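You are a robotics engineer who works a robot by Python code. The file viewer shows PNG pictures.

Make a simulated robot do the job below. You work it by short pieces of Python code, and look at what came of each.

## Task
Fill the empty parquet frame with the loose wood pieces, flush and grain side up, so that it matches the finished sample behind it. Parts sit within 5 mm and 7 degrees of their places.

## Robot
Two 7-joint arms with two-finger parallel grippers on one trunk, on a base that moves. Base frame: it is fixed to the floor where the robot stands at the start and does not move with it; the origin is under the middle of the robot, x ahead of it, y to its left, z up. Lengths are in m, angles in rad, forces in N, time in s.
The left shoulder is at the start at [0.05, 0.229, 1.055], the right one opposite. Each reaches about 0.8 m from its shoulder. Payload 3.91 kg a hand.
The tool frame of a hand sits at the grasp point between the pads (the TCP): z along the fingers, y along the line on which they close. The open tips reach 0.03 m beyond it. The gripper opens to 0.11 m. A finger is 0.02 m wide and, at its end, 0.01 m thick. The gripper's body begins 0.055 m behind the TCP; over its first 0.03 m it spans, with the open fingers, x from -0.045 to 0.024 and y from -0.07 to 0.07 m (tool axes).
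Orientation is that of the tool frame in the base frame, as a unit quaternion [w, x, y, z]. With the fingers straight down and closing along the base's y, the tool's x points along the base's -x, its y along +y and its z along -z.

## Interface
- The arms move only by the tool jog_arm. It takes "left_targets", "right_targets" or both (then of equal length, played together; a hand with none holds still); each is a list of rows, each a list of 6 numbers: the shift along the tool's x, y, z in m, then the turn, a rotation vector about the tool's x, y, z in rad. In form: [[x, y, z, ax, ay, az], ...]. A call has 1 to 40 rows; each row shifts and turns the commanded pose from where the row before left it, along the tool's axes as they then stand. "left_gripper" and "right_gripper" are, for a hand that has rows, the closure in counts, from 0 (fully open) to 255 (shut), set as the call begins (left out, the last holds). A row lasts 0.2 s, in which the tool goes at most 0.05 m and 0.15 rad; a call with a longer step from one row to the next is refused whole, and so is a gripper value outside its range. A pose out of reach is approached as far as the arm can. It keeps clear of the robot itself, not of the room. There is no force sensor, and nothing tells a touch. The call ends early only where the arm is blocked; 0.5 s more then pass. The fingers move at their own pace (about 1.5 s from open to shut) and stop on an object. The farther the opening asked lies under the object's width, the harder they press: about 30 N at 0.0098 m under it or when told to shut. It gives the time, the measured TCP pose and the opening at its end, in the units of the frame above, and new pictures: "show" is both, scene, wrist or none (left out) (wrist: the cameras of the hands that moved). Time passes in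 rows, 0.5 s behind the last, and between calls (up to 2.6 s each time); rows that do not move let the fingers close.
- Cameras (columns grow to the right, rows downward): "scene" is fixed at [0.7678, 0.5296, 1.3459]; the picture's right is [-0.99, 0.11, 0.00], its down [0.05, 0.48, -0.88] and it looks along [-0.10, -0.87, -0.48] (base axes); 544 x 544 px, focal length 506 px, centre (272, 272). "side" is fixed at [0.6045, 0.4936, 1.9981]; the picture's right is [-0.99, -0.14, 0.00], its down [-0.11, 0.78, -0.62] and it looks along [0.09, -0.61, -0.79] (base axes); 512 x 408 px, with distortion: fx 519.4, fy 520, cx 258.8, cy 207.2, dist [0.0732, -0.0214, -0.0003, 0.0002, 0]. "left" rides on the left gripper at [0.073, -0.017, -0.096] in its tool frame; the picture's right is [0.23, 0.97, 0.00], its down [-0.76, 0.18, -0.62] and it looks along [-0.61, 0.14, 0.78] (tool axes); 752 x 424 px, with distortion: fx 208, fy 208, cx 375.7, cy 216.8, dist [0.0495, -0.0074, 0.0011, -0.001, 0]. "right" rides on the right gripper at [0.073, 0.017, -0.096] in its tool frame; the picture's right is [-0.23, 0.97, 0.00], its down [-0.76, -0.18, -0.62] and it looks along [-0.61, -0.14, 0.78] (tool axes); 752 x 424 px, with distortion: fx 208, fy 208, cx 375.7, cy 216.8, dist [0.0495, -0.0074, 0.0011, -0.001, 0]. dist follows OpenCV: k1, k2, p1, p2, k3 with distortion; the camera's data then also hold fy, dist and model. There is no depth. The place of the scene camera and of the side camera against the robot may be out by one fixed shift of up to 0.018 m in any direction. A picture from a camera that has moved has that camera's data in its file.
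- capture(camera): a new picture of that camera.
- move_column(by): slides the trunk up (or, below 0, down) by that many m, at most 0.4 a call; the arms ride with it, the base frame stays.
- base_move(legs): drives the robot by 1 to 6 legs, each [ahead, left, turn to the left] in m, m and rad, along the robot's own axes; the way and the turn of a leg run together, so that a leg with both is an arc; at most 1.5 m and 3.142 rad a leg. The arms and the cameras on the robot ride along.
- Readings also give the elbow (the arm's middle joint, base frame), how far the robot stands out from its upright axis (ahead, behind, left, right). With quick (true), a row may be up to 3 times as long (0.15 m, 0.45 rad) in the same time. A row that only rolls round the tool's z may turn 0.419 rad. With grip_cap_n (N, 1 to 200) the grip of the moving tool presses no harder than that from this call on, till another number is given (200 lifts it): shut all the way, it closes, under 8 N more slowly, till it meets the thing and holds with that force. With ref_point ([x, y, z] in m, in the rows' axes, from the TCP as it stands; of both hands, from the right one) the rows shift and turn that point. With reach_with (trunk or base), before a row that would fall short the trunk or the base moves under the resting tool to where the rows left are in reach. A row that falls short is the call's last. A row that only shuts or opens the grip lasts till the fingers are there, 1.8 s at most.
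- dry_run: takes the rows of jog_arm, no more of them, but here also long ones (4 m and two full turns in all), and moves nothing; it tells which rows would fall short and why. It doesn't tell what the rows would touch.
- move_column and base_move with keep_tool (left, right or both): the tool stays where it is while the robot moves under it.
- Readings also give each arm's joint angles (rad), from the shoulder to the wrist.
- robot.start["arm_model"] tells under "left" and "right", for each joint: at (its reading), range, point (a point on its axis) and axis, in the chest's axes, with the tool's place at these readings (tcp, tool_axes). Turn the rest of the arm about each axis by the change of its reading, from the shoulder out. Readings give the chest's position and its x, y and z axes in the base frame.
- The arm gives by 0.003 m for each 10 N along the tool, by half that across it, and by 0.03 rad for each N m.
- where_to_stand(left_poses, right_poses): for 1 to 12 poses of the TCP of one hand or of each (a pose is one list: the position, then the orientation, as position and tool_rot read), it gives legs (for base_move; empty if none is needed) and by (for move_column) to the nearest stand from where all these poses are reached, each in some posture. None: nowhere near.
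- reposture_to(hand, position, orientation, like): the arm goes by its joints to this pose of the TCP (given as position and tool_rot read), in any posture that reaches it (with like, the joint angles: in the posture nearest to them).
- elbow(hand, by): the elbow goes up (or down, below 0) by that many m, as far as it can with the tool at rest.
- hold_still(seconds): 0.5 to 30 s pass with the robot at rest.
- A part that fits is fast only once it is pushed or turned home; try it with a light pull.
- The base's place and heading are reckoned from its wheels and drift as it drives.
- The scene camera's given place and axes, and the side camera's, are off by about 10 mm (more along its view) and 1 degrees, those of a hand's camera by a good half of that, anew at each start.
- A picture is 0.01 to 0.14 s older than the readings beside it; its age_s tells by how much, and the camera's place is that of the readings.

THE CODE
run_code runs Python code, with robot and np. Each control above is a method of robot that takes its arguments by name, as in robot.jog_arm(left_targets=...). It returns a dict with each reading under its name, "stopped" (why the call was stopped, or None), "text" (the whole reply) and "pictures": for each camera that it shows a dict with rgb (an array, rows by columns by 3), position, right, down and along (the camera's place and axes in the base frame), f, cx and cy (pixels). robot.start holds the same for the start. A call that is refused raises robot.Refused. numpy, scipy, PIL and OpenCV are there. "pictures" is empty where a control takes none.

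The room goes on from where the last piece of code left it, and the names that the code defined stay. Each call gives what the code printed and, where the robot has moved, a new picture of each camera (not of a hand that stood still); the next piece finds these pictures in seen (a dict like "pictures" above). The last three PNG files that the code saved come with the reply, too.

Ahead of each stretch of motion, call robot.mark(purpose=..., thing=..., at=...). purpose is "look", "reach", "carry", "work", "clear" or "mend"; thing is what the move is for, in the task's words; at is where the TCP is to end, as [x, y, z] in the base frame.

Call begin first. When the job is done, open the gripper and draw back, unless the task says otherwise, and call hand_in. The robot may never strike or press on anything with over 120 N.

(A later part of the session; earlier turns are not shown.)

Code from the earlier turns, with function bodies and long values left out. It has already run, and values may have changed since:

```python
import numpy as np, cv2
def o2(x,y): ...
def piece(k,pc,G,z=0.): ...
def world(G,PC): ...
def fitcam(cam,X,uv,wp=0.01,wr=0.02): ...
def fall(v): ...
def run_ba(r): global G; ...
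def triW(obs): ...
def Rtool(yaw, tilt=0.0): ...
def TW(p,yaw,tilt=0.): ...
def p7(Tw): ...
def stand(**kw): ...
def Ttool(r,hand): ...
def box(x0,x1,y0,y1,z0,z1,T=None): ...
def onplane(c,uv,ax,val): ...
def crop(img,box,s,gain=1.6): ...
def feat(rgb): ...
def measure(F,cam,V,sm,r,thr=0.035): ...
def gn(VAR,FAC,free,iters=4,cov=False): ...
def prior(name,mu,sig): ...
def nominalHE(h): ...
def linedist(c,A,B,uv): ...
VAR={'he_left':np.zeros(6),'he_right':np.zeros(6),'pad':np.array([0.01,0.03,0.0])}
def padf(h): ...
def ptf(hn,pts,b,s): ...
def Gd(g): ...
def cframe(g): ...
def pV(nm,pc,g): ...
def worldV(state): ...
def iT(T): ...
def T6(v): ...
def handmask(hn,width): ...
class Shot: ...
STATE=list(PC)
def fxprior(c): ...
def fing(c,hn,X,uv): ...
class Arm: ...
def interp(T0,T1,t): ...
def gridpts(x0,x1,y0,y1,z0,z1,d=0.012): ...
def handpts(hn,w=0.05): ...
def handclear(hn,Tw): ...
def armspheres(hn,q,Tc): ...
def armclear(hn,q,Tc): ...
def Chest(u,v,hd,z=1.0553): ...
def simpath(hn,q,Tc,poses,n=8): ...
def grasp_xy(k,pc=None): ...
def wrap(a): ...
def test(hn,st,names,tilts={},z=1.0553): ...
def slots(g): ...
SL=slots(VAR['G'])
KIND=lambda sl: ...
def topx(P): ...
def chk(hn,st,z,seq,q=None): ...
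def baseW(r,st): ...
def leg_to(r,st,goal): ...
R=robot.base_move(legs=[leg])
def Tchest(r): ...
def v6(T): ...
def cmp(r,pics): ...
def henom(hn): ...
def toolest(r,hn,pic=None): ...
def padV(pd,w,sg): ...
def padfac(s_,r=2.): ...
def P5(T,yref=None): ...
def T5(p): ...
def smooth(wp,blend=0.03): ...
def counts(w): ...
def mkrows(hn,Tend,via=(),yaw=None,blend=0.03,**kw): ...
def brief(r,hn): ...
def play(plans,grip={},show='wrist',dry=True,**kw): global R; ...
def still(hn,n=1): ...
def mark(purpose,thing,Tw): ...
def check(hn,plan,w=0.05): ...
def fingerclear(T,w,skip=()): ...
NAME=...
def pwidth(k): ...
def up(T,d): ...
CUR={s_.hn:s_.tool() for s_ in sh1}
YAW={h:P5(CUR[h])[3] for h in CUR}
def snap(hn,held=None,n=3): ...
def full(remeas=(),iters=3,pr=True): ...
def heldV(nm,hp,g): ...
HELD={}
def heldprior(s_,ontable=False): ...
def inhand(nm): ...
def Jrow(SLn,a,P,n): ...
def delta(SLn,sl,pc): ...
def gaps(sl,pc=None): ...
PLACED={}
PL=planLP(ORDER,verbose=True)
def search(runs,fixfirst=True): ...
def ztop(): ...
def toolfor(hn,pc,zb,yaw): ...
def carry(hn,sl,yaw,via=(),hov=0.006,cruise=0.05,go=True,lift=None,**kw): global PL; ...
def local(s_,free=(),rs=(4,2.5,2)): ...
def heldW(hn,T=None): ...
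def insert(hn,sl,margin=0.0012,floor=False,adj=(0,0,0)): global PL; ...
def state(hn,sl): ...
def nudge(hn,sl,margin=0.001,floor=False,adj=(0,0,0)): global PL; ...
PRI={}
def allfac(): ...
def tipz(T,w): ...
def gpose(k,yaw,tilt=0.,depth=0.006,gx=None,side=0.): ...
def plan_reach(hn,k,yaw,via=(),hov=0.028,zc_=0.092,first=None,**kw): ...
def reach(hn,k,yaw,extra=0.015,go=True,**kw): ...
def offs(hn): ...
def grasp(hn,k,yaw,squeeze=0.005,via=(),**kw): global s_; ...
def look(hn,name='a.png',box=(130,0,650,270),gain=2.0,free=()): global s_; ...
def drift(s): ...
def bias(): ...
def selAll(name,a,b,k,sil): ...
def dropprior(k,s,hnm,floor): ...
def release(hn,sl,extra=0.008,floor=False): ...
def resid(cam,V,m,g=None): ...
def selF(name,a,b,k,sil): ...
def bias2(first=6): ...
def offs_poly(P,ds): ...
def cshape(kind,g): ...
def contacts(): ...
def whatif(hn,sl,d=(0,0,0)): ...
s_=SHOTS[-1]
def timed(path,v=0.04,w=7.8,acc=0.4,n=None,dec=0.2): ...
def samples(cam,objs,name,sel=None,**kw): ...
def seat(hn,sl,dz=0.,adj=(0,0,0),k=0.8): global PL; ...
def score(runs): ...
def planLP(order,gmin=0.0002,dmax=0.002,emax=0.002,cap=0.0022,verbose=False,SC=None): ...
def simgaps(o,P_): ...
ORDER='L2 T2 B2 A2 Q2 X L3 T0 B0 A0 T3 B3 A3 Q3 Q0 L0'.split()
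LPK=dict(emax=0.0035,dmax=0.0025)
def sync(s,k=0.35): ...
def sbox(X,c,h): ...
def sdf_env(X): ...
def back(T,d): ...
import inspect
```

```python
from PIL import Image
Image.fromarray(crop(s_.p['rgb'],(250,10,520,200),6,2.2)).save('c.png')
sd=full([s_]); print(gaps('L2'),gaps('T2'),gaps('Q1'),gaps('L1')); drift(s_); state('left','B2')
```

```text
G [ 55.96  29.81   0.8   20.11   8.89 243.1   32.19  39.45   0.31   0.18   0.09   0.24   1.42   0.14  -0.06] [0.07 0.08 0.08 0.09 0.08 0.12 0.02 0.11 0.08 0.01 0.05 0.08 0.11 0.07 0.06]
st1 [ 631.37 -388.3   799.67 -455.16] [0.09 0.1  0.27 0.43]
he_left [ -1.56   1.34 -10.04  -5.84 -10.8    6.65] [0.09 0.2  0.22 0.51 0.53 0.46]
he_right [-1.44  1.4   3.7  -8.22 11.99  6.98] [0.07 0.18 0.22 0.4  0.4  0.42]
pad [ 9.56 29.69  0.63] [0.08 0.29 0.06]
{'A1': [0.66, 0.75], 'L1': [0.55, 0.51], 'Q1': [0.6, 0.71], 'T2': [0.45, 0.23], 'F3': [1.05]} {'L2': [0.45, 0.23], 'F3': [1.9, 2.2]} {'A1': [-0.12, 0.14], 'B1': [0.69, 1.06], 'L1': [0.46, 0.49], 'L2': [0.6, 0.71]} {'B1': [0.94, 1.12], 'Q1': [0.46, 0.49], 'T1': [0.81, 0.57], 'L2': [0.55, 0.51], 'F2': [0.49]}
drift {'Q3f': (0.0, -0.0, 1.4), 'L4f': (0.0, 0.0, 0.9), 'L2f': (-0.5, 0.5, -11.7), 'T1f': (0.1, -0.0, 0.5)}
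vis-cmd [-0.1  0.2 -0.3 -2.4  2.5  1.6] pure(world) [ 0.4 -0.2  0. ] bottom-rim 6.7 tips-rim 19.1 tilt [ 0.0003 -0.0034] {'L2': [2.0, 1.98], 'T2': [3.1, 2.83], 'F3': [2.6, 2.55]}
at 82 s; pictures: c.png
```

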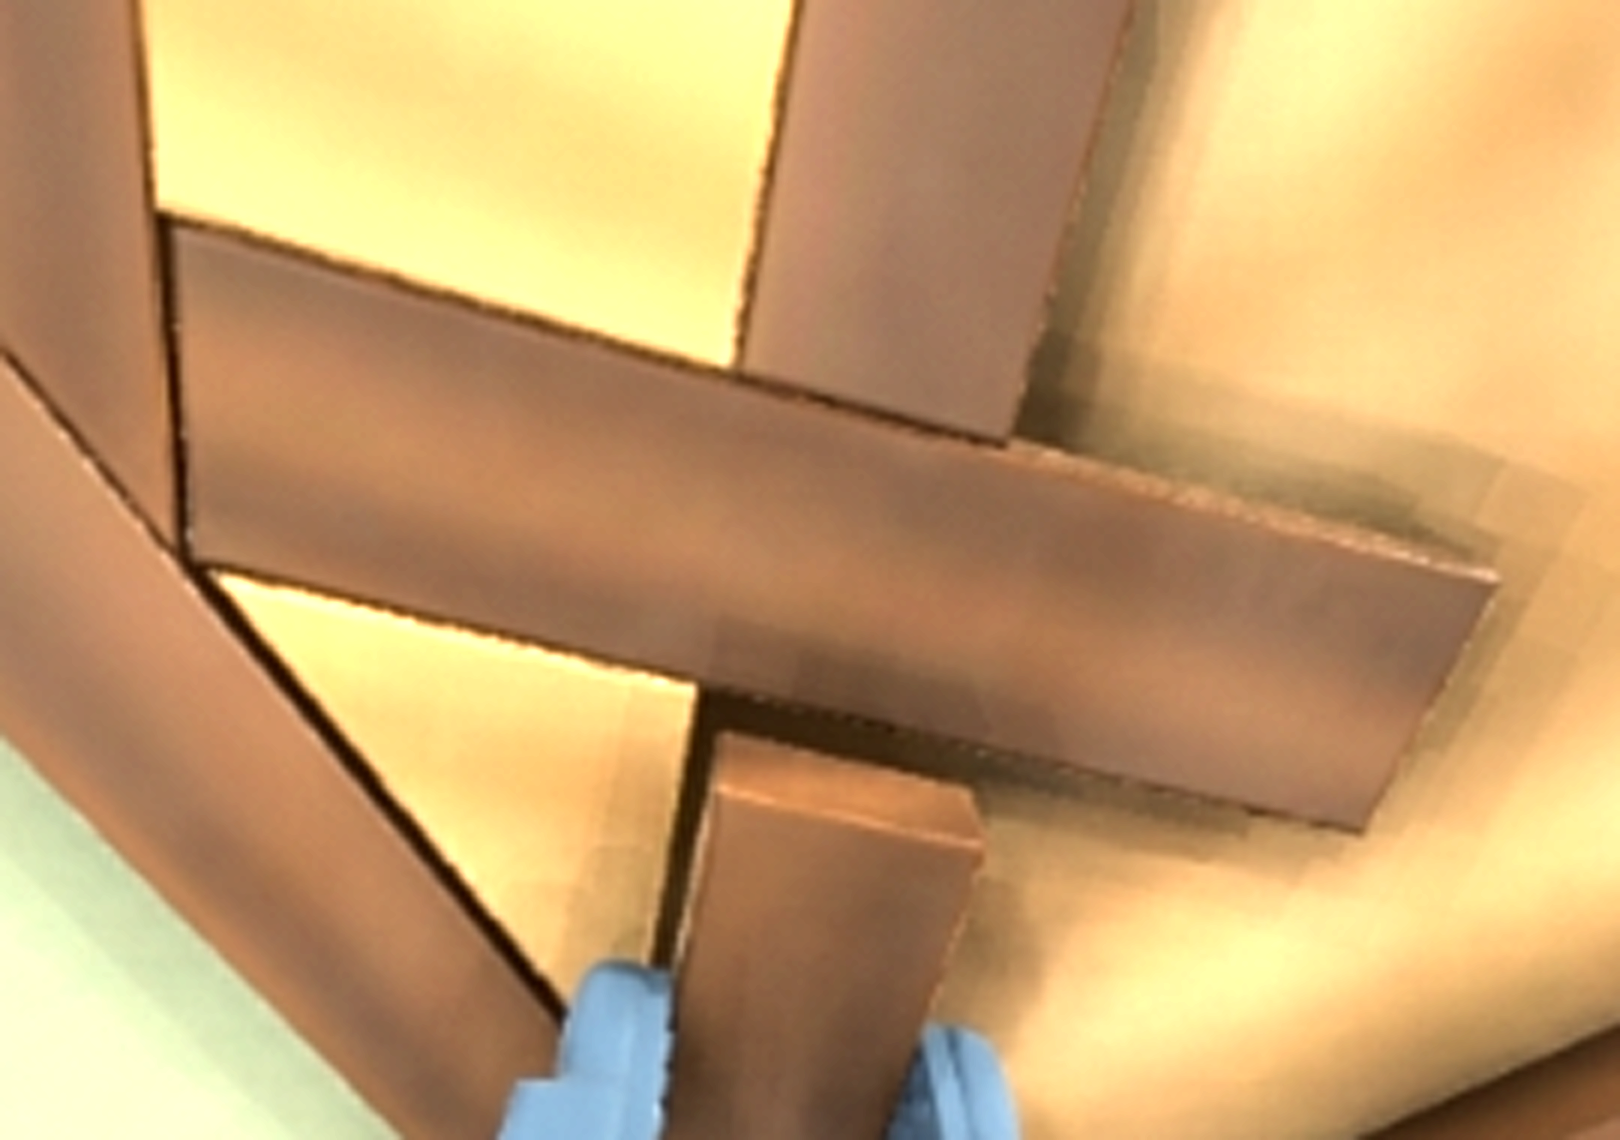

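```python
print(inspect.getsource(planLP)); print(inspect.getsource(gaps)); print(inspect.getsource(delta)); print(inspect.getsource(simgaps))
PL=planLP(ORDER,**LPK)
SL=slots(VAR['G'])
for sl in ['B2','A2','Q2']:
    print(sl,(delta(SL,sl,PL[sl][0])*1e3).round(1),(PL[sl][1]*1e3).round(1))
print(gaps('B2',PL['B2'][0]))
for sl,k in PLACED.items(): print(sl,(delta(SL,sl,VAR[k])*1e3).round(1))
```

```text
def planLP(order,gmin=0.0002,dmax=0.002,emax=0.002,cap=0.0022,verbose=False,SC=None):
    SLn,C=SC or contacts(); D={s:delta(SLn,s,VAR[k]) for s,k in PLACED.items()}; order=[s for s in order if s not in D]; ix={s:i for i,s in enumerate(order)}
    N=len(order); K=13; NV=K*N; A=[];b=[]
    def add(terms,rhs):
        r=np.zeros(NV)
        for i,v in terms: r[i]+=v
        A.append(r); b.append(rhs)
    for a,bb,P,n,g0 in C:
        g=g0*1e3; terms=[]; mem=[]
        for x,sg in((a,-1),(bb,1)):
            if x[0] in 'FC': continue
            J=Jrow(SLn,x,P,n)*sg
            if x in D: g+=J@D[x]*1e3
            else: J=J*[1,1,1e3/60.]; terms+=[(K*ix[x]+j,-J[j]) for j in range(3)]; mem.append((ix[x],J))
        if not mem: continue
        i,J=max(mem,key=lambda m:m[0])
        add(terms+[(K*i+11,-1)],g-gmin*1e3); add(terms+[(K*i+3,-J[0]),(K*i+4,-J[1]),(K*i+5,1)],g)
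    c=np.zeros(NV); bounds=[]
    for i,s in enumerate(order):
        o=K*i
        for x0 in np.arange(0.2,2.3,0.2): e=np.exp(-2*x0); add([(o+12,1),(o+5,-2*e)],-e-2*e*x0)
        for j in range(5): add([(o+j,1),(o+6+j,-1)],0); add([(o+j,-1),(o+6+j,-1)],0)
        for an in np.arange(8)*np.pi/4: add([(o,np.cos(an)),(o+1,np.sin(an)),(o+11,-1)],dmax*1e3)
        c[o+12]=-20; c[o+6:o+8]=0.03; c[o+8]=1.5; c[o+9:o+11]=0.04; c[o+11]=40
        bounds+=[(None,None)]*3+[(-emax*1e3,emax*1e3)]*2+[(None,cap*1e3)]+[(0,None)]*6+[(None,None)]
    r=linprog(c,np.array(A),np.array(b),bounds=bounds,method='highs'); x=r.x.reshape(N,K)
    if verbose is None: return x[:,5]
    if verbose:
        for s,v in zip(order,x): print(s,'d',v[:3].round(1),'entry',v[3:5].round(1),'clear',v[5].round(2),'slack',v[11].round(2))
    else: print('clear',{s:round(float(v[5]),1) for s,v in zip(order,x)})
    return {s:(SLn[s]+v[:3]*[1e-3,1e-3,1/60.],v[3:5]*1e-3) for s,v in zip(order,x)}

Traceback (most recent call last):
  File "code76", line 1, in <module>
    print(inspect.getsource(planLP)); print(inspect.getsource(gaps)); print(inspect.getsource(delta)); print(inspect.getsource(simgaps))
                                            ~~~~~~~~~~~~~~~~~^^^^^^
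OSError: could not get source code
at 82 s; pictures: none, as the robot has not moved
```

```python
PL=planLP(ORDER,verbose=True,**LPK)
SL=slots(VAR['G'])
print(gaps('B2',PL['B2'][0]))
for sl,k in PLACED.items(): print(sl,(delta(SL,sl,VAR[k])*1e3).round(1))
```

```text
B2 d [ 0.2  1.4 -0. ] entry [3.  0.2] clear 2.2 slack 0.0
A2 d [ 0.4  0.2 -0. ] entry [-1.4  3.5] clear 1.65 slack 0.0
Q2 d [-0.   0.6 -0. ] entry [0.9 0.3] clear 1.02 slack 0.0
X d [ 0.7 -0.1 -0. ] entry [-1.3  1.5] clear 2.2 slack 0.0
L3 d [ 0.2 -0.5 -0. ] entry [-1.2  3.5] clear 1.79 slack 0.0
T0 d [-0.   0.1 -0. ] entry [-0.  -1.9] clear 2.2 slack 0.0
B0 d [ 0.3  0.4 -0. ] entry [-0.  -2.5] clear 2.2 slack 0.0
A0 d [-0. -0. -0.] entry [ 0.3 -0.3] clear 0.9 slack 0.0
T3 d [-0.   0.9 -0. ] entry [-1.9  2.4] clear 2.2 slack 0.0
B3 d [ 0.1 -0.  -0. ] entry [-1.7  3.1] clear 2.2 slack 0.0
A3 d [ 0.1  0.4 -0. ] entry [-3.5 -2. ] clear 2.2 slack 0.0
Q3 d [ 0.8 -0.  -0. ] entry [-0.9  0.2] clear 1.21 slack 0.0
Q0 d [-0.   0.1 -0. ] entry [ 0.4 -0.5] clear 1.45 slack 0.0
L0 d [-0.1 -0.5 -0. ] entry [-0. -0.] clear 1.21 slack 0.0
{'L2': [0.2, 0.21], 'T2': [0.41, 0.2], 'F3': [1.99, 1.99]}
A1 [ 1.1 -0.3  2.6]
B1 [-0.5 -0.7  4.6]
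T1 [ 0.4 -1.   2.8]
Q1 [-0.2 -0.3 -2. ]
L1 [-0.3 -0.7 -1.5]
L2 [ 0.2  0.3 -0.2]
T2 [0.7 1.7 3.8]
at 82 s; pictures: none, as the robot has not moved
```

```python
def insert(hn,sl,margin=0.0012,floor=False,adj=(0,0,0),push=(0,0,0),eadj=(0,0,0)):
    global PL
    PL=planLP(ORDER,**LPK); pc,en=PL[sl]; pc=pc+np.array(adj); y=YAW[hn]; nm=HELD[hn]; pf=pc+np.array(push)
    Tf=toolfor(hn,pf,VAR['G'][4]+0.0004,y)
    if not floor: Tf=up(Tf,max(0,ztop()+margin-tipz(Tf,R[hn+'_width'])))
    zb=heldW(hn,Tf)[1]; pe=pc+np.r_[en,0]+np.array(eadj); z0=heldW(hn)[1]
    Ts=[toolfor(hn,pe,max(ztop()+0.002,z0-0.003),y),toolfor(hn,pe,ztop()-0.002,y),toolfor(hn,pe*0.7+pc*0.3,(ztop()-0.002+zb)/2-0.001,y),Tf]
    if zb<ztop()-0.014 or np.abs(push).max()>0: Ts.insert(3,toolfor(hn,pc,zb+(0.003 if zb<ztop()-0.014 else 0.0012),y))
    print('now',gaps(sl,heldW(hn)[0]),'\nentry',gaps(sl,pe),'\nfinal',gaps(sl,pf),'drop %.4f'%(zb-VAR['G'][4]))
    rows=[[float(x) for x in v6(iT(a)@b)] for a,b in zip([CUR[hn]]+Ts,Ts)]
    mark('carry',NAME[nm[0]],Tf); play({hn:(rows,Ts,P5(Tf,y)[3])},show=None)
def dirv(a,d): return np.array([np.cos(np.radians(a))*d,np.sin(np.radians(a))*d,0])
insert('left','B2',margin=0.0015,push=dirv(-135,0.0019)+dirv(135,0.0005))
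look('left',free=[]); state('left','B2')
Image.fromarray(crop(s_.p['rgb'],(250,10,520,260),5,2.2)).save('c.png')
```

```text
clear {'B2': 2.2, 'A2': 1.6, 'Q2': 1.0, 'X': 2.2, 'L3': 1.8, 'T0': 2.2, 'B0': 2.2, 'A0': 0.9, 'T3': 2.2, 'B3': 2.2, 'A3': 2.2, 'Q3': 1.2, 'Q0': 1.5, 'L0': 1.2}
now {'L2': [1.97, 1.99], 'T2': [2.74, 2.56], 'F3': [2.39, 2.41]} 
entry {'L2': [2.2, 2.21], 'T2': [2.71, 2.5], 'F3': [2.2, 2.2]} 
final {'L2': [-0.3, -0.29], 'T2': [-1.49, -1.7], 'F3': [1.0, 1.0]} drop 0.0091
t 83.4 left stopped None w 0.0284 elbow [0.039 0.202 0.282] chest z 1.0548 q [ 1.66  0.05 -1.72  1.28  1.7  -1.47  0.87] read-cmd [-0.7  0.4  0.4 -1.7  2.7  2.5]
(496, 0.07) noise [ 0.  -0.4 -0.3 -1.2 -0.7 -0.2] in hand pos [ 6.22 -0.08 33.45] x-axis [-1.      0.0006 -0.0009] z-axis [ 0.0009  0.0012 -1.    ]
drift {'Q3f': (-0.0, -0.0, 1.7), 'L4f': (-0.1, -0.1, 2.7), 'L2f': (-0.1, 0.2, -3.8), 'T1f': (-0.9, -1.0, -1.4)}
vis-cmd [-0.5 -0.3  0.4 -3.2  1.6  2.1] pure(world) [ 0.3 -0.9 -0.6] bottom-rim -11.3 tips-rim 1.0 tilt [-0.0014 -0.0031] {'L2': [0.22, 0.16], 'T2': [-1.62, -1.94], 'F3': [0.5, 0.42]}
at 83 s; pictures: scene, left, side, a.png, c.png
```

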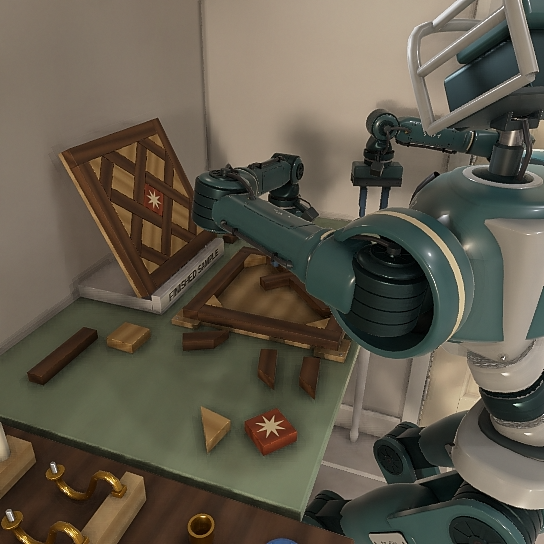

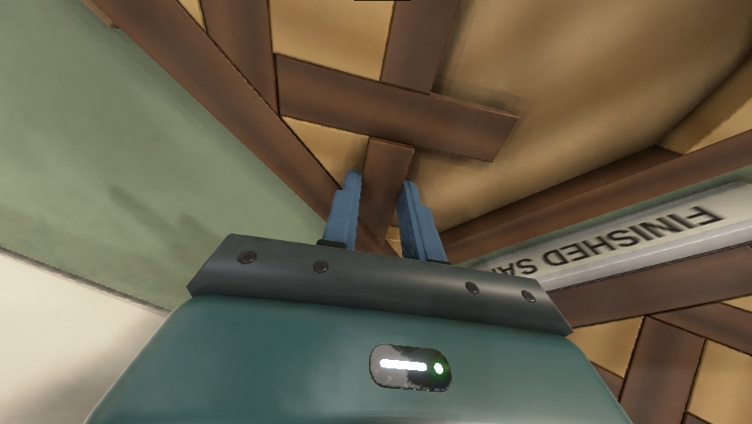

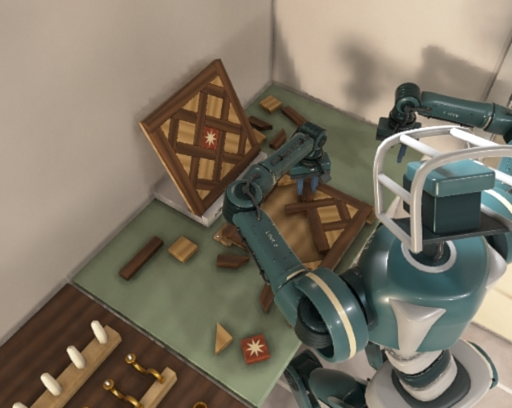

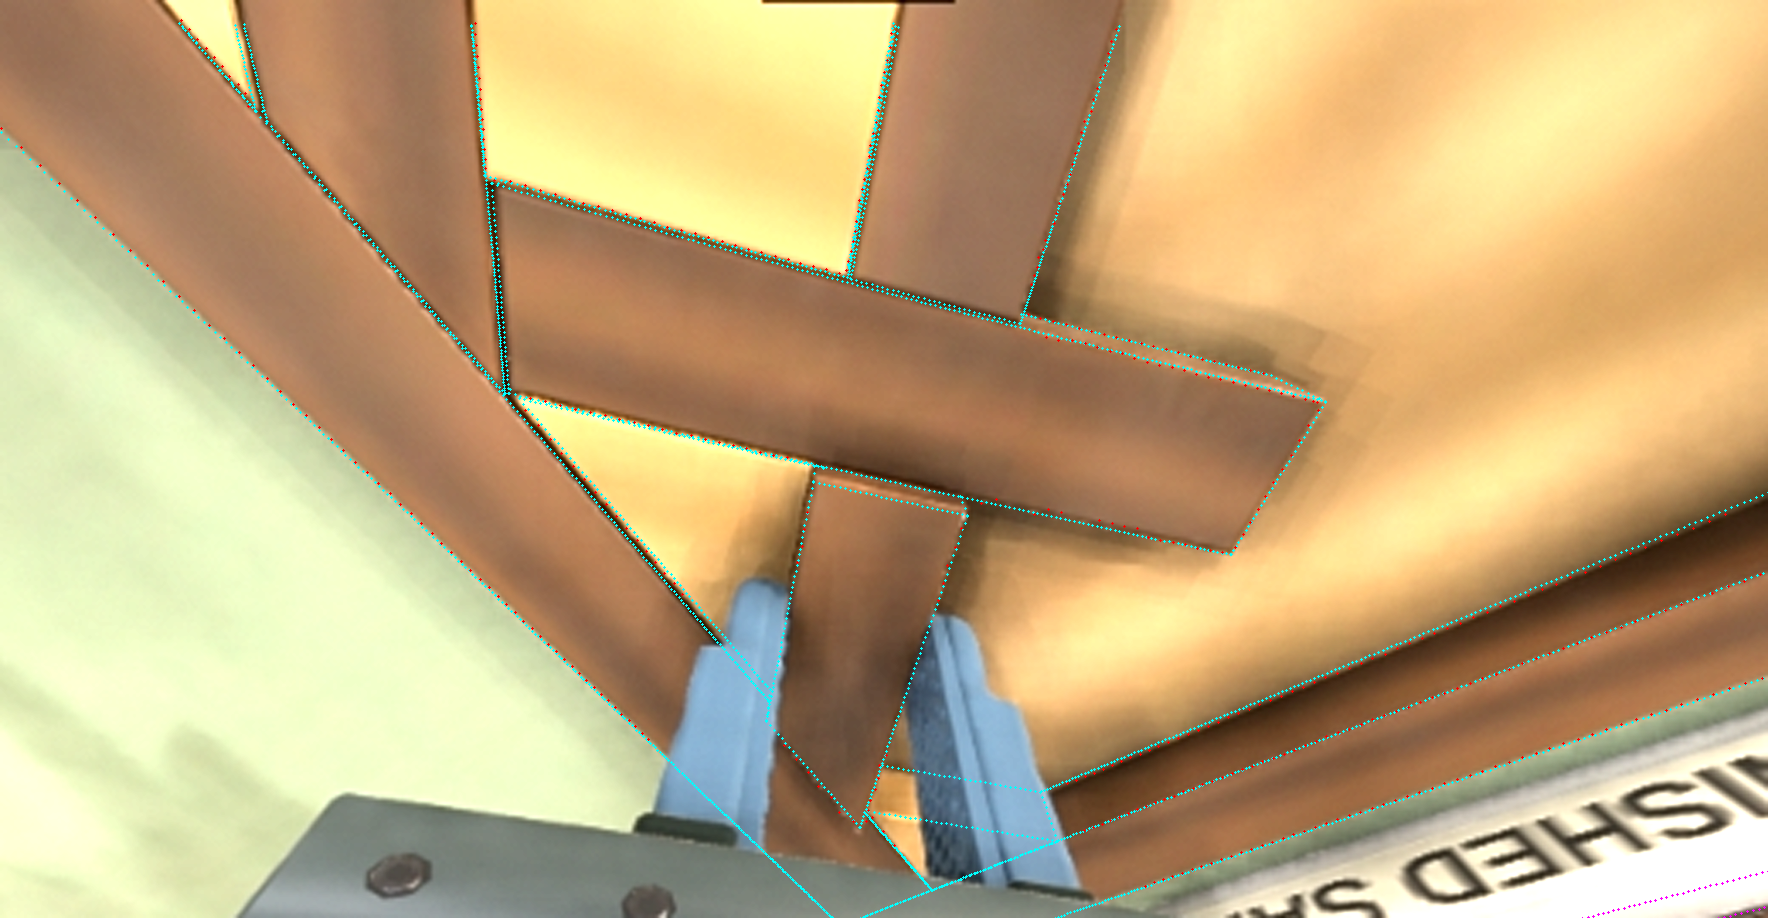

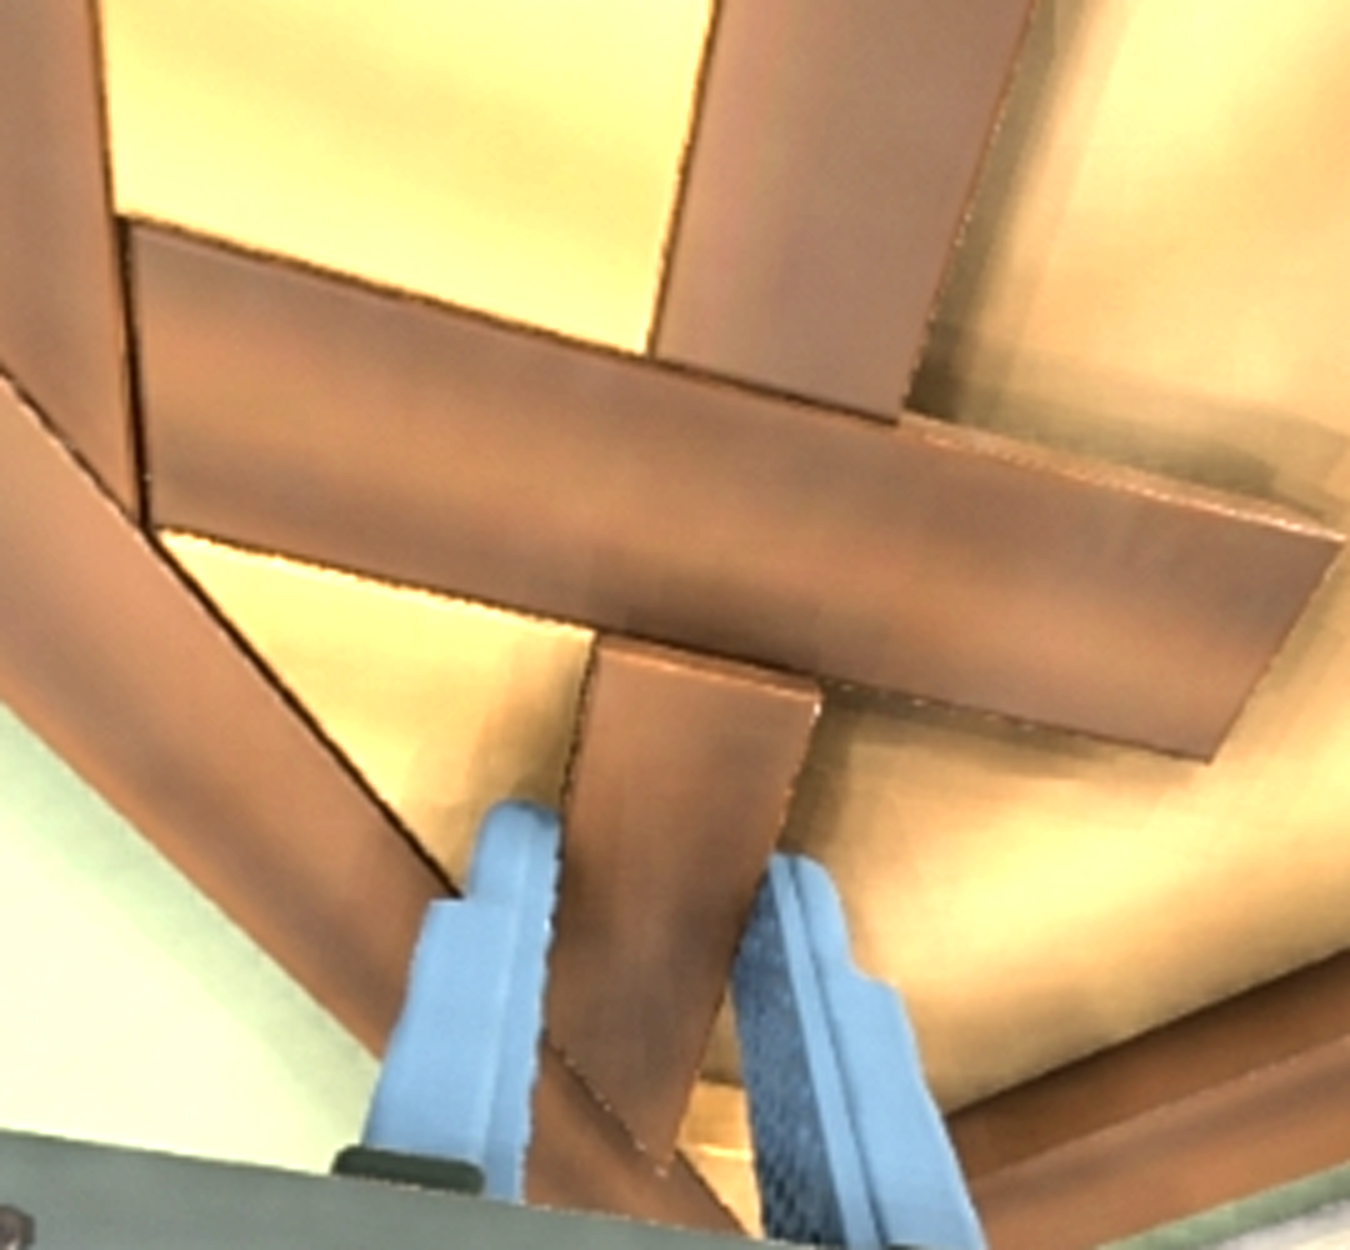

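```python
def moved(sl,d=(0,0,0),sig=(0.0005,0.0005,0.008),fit=True):
    k=PLACED[sl]; n=k+'f'; VAR[n]=VAR[k]+np.array(d); STATE[STATE.index(k)]=n; PLACED[sl]=n; PRI[n]=prior(n,VAR[n].copy(),list(sig))
    if k in s_.state: s_.state[s_.state.index(k)]=n
    s_.M.pop(k,None)
    if fit: local(s_,[n]); print(sl,'moved by',((VAR[n]-VAR[k])*1e3).round(1),gaps(sl))
print(s_.state is STATE)
moved('T2',dirv(-135,0.0018),sig=(0.0003,0.0003,0.004))
state('left','B2'); sync(s_)
release('left','B2',0.008)
```

```text
False
T2 moved by [-1.4 -1.1 -1.7] {'L2': [0.19, 0.06], 'F3': [0.89, 1.05]}
vis-cmd [-0.5 -0.3  0.4 -3.1  1.6  2.3] pure(world) [ 0.3 -0.9 -0.6] bottom-rim -11.3 tips-rim 1.0 tilt [-0.0013 -0.003 ] {'L2': [0.23, 0.17], 'T2': [0.06, -0.17], 'F3': [0.48, 0.39]}
arm error now [ 0.25 -0.25 -0.06] [ 3.1 -0.9 -2.4]
t 84.0 left stopped None w 0.0375 elbow [0.039 0.202 0.282] chest z 1.0548 q [ 1.66  0.05 -1.71  1.28  1.7  -1.47  0.87] read-cmd [-0.4  0.4 -0.1  0.3  1.6  2.7]
(497, 0.07) noise [-0.  -0.3 -0.1 -1.8  0.1 -0. ] 
drift {'Q3f': (0.0, -0.0, 1.2), 'L4f': (0.0, 0.0, -0.1), 'L2f': (-0.2, 0.3, -6.4), 'T1ff': (-0.1, -0.0, 0.5), 'S1f': (0.0, 0.0, 1.5)}
moved [0.5 0.5 3.6] {'L2': [0.18, 0.23], 'T2': [0.61, 0.58], 'F3': [0.97, 1.03]}
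arm error now [ 0.15 -0.17 -0.07] [ 2.3 -0.4 -2.4]
at 84 s; pictures: scene, left, side, b.png
```

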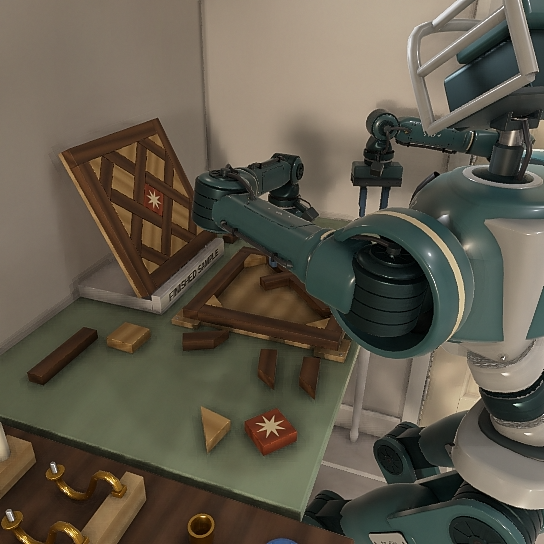

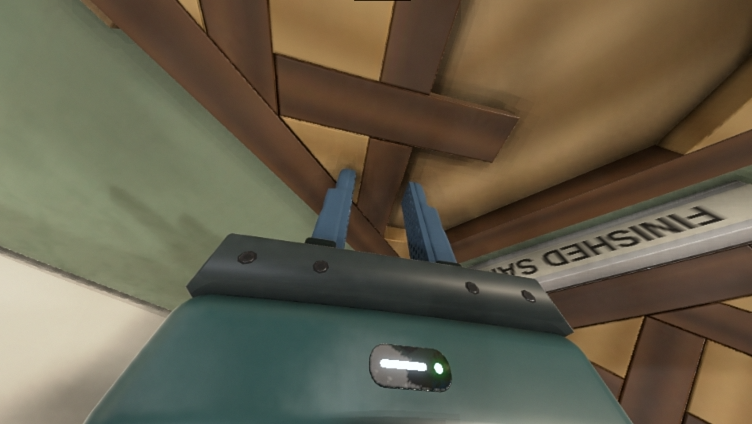

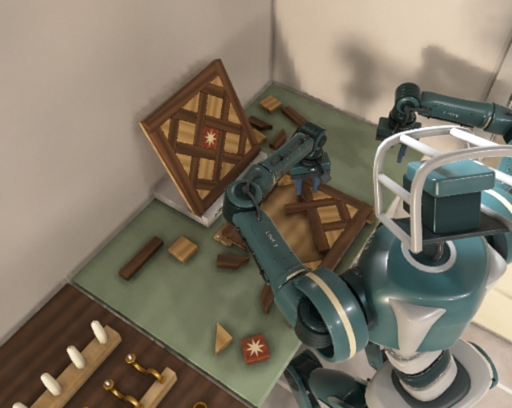

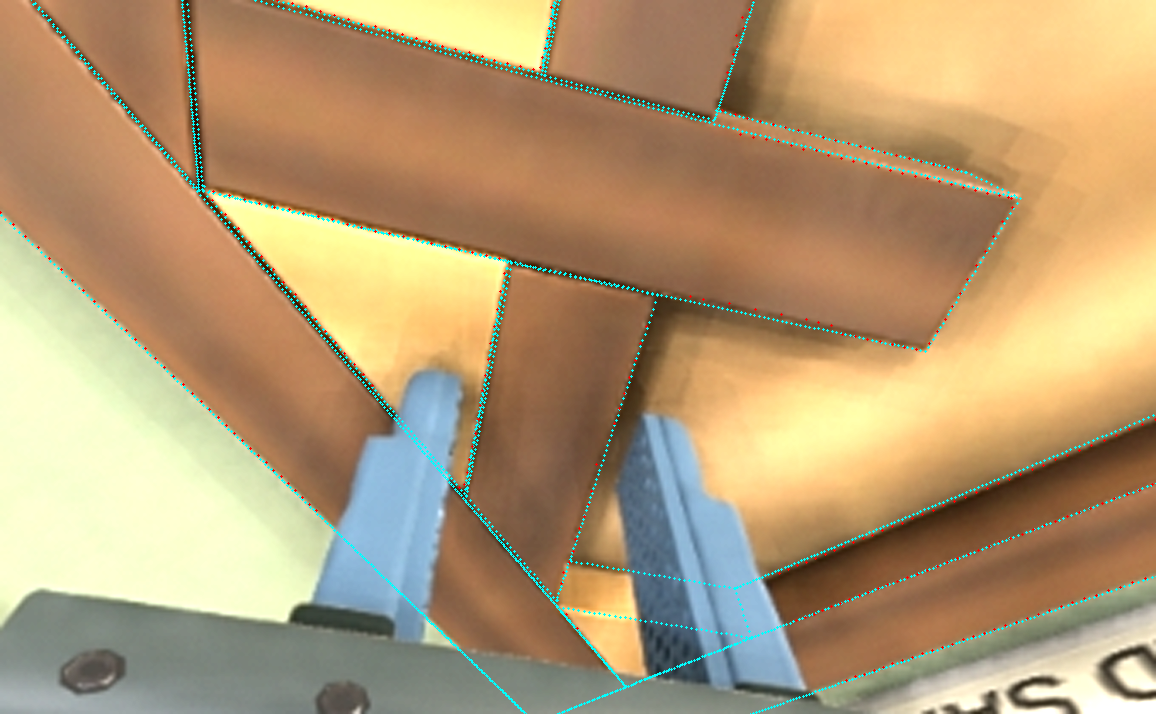

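```python
print(VAR['S2'],np.degrees(VAR['S2'][2]))
pl=reach('left','S2',-152,go=False)
```

```text
[ 0.09031361  0.21468577 -2.66609297] -152.7558748665106
check left 18 rows; err 0.000 q [ 1.69  1.08 -1.68  2.07  1.61 -1.54 -1.22] elbow [0.027 0.507 0.272] arm [0.263 0.344 0.175 0.197 0.172] hand [0.233 0.34  0.118 0.095]
fingers {'S2': 0.0075}
at 84 s; pictures: none, as the robot has not moved
```

```python
reach('left','S2',-152); look('left',free=['S2'])
```

```text
check left 18 rows; err 0.000 q [ 1.69  1.08 -1.68  2.07  1.61 -1.54 -1.22] elbow [0.027 0.507 0.272] arm [0.263 0.344 0.175 0.197 0.172] hand [0.233 0.34  0.118 0.095]
fingers {'S2': 0.0075}
t 88.1 left stopped None w 0.0435 elbow [0.023 0.507 0.272] chest z 1.0568 q [ 1.68  1.08 -1.68  2.07  1.6  -1.53 -1.23] read-cmd [ 0.6 -0.8 -0.1 -2.5  2.3 -0.7]
(418, 0.13) noise [-0.5  0.4  0.4 -0.1 -0.6 -0.4]
at 88 s; pictures: scene, left, side, a.png
```

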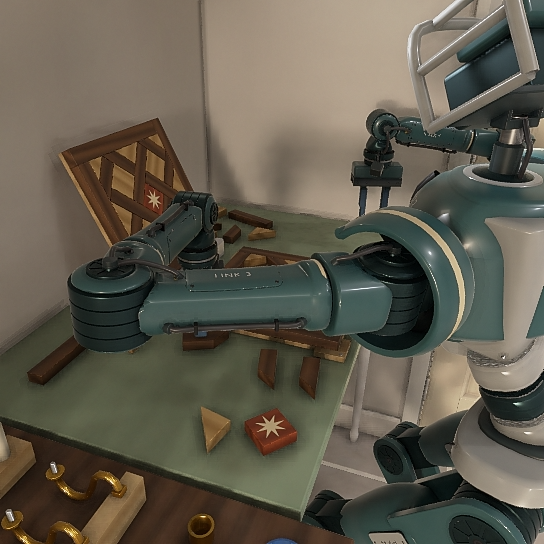

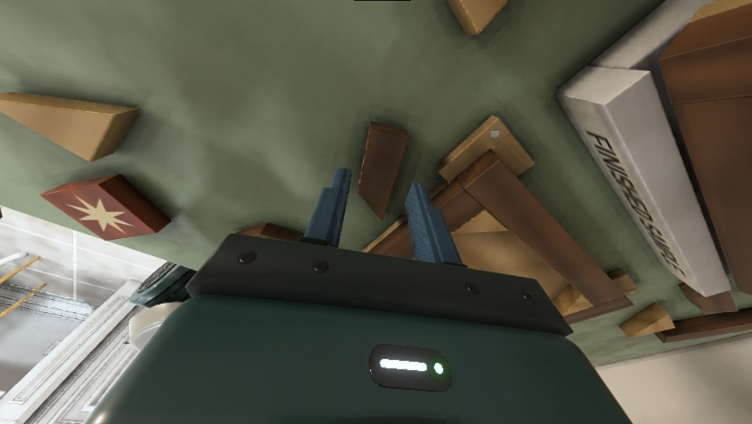

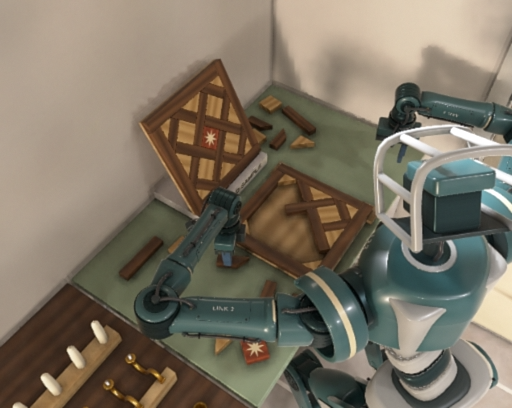

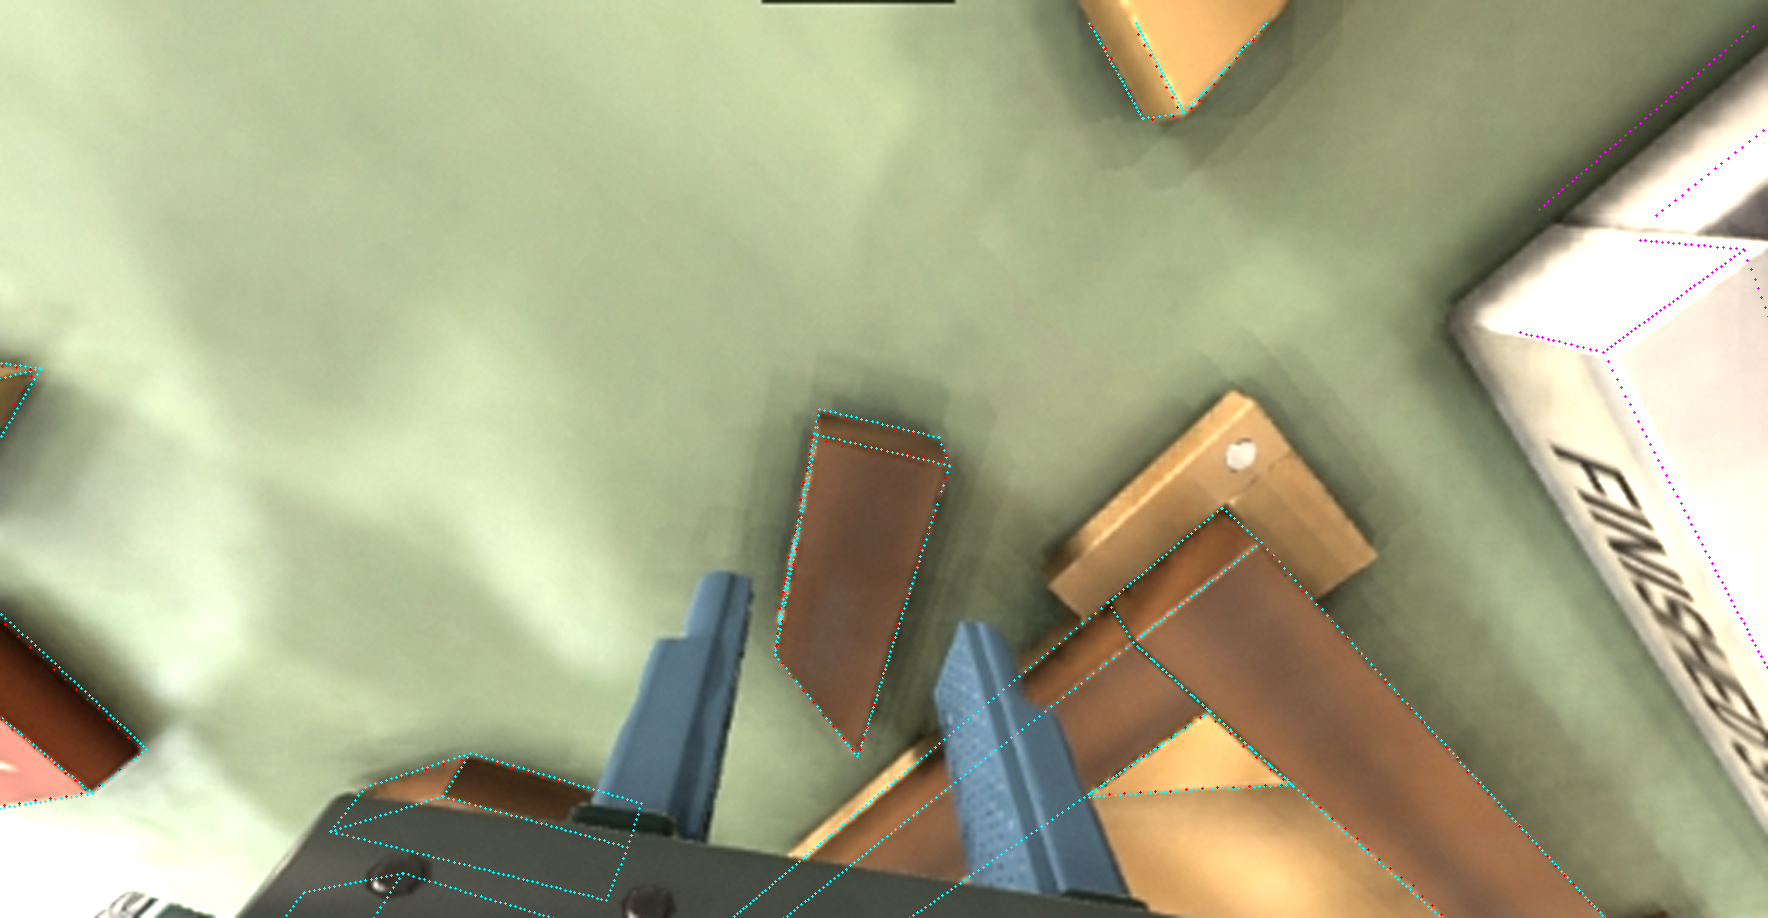

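```python
grasp('left','S2',-152)
pl=carry('left','A2',45,go=False)
```

```text
arm error now [-0.15 -0.15 -0.27] [-0.7 -2.7  0.4]
fingers {'S2': 0.0072}
t 89.1 left stopped None w 0.0435 elbow [0.026 0.502 0.258] chest z 1.0568 q [ 1.62  1.08 -1.7   2.07  1.54 -1.48 -1.22] read-cmd [ 0.2 -0.3 -0.9 -2.6  4.2 -2.4]
t 89.9 left stopped None w 0.0287 elbow [0.026 0.502 0.258] chest z 1.0568 q [ 1.62  1.08 -1.7   2.07  1.55 -1.48 -1.22] read-cmd [ 0.3 -0.6 -0.7 -1.8 -2.6 -1.7]
(365, 0.17) in hand pos [ 6.66  0.01 34.58] x-axis [-1.      0.0001  0.0026] z-axis [-0.0026  0.0013 -1.    ] width 0.0290
arm error now [-0.75  0.02  0.4 ] [-3.  1.  1.]
clear {'A2': 2.2, 'Q2': 1.1, 'X': 2.2, 'L3': 1.8, 'T0': 2.2, 'B0': 2.2, 'A0': 0.9, 'T3': 2.2, 'B3': 2.2, 'A3': 2.2, 'Q3': 1.3, 'Q0': 1.5, 'L0': 1.2}
check left 30 rows; err 0.000 q [ 1.69  0.08 -1.74  1.12  1.75 -1.49  2.25] elbow [0.044 0.212 0.292] arm [0.257 0.356 0.163 0.187 0.165] hand [0.233 0.316 0.105 0.081]
piece passes {}
at 90 s; pictures: scene, left, side, b.png
```

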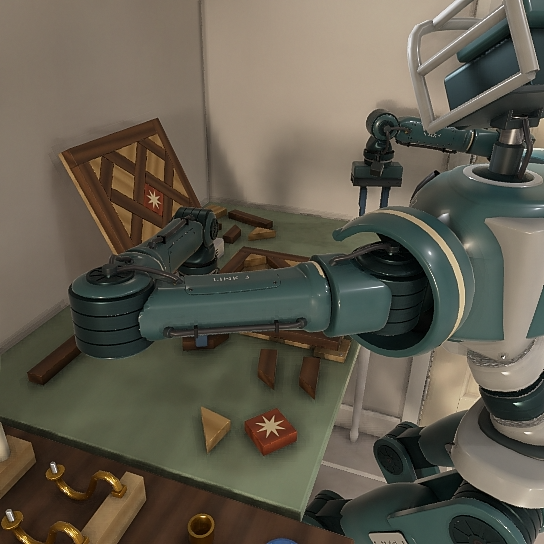

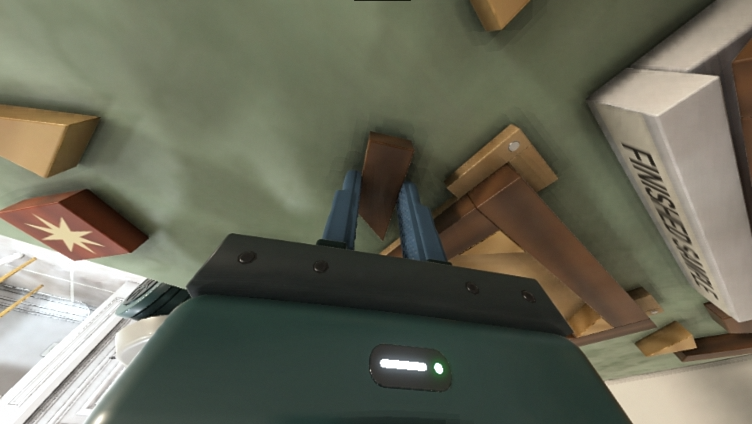

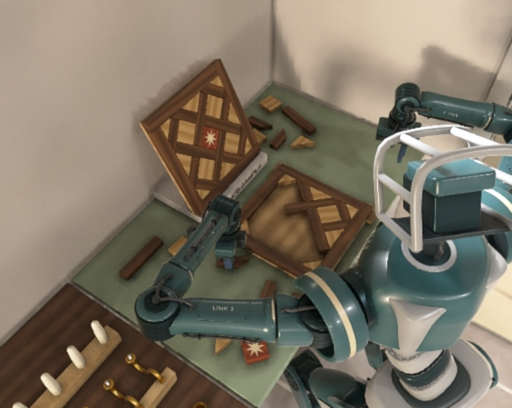

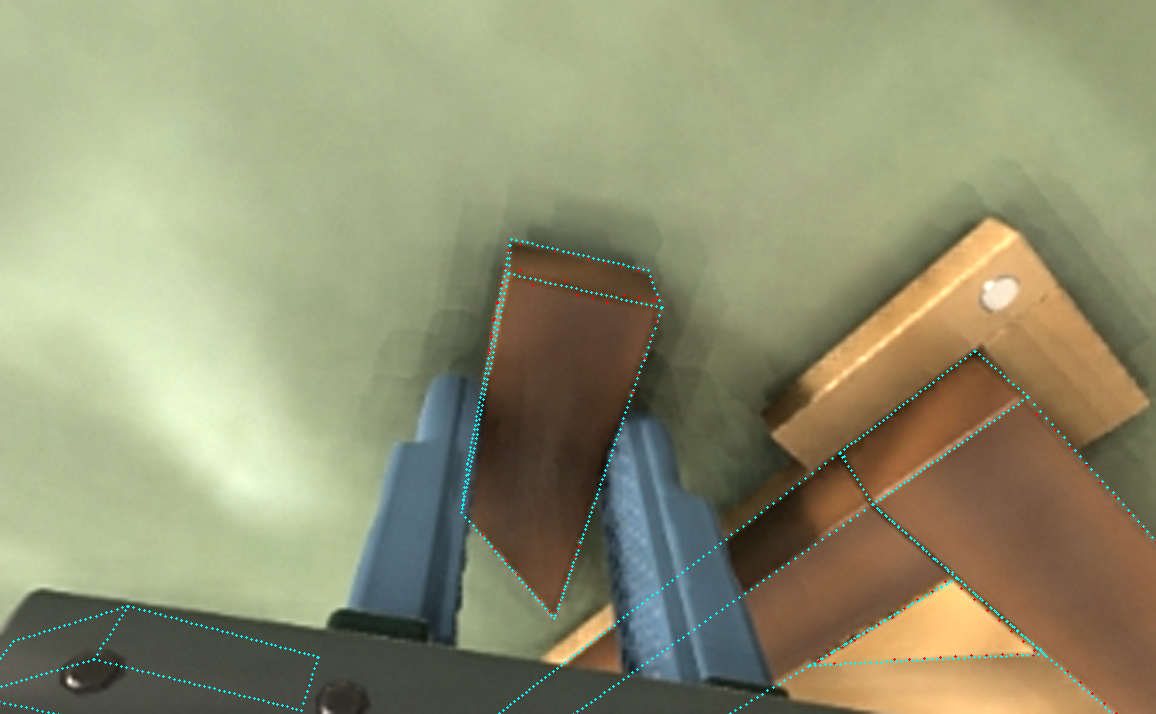

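```python
carry('left','A2',45); look('left',free=list(PLACED.values()),gain=1.6); sync(s_); state('left','A2')
```

```text
clear {'A2': 2.2, 'Q2': 1.1, 'X': 2.2, 'L3': 1.8, 'T0': 2.2, 'B0': 2.2, 'A0': 0.9, 'T3': 2.2, 'B3': 2.2, 'A3': 2.2, 'Q3': 1.3, 'Q0': 1.5, 'L0': 1.2}
check left 30 rows; err 0.000 q [ 1.69  0.08 -1.74  1.12  1.75 -1.49  2.25] elbow [0.044 0.212 0.292] arm [0.257 0.356 0.163 0.187 0.165] hand [0.233 0.316 0.105 0.081]
piece passes {}
t 96.3 left stopped None w 0.0287 elbow [0.043 0.21  0.299] chest z 1.0523 q [ 1.73  0.08 -1.78  1.12  1.79 -1.47  2.25] read-cmd [-1.5 -0.1 -0.9  2.4 -1.9  0.6]
(828, 0.15) noise [ 0.   0.4 -0.4  1.  -1.  -0. ] in hand pos [ 6.67  0.02 34.57] x-axis [-1.      0.0013  0.0025] z-axis [-0.0025  0.0015 -1.    ]
drift {'T4f': (0.0, 0.0, -0.2), 'Q3f': (-0.0, -0.0, 0.2), 'L4f': (-0.2, 0.4, 1.5), 'L2f': (0.1, 0.2, 1.5), 'T1ff': (-0.0, -0.0, -1.0), 'S1f': (-0.0, -0.0, 2.3)}
arm error now [0.23 0.8  1.04] [ 0.4 -4.4 -1. ]
vis-cmd [-0.4  0.3 -0.7  2.8 -3.4  0.9] pure(world) [0.2 0.2 0.6] bottom-rim 7.1 tips-rim 20.7 tilt [-0.0054  0.0001] {'B2': [3.23, 3.11], 'F0': [1.65, 1.66], 'F3': [4.67], 'C3': [4.17, 4.18]}
at 96 s; pictures: scene, left, side, a.png
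```

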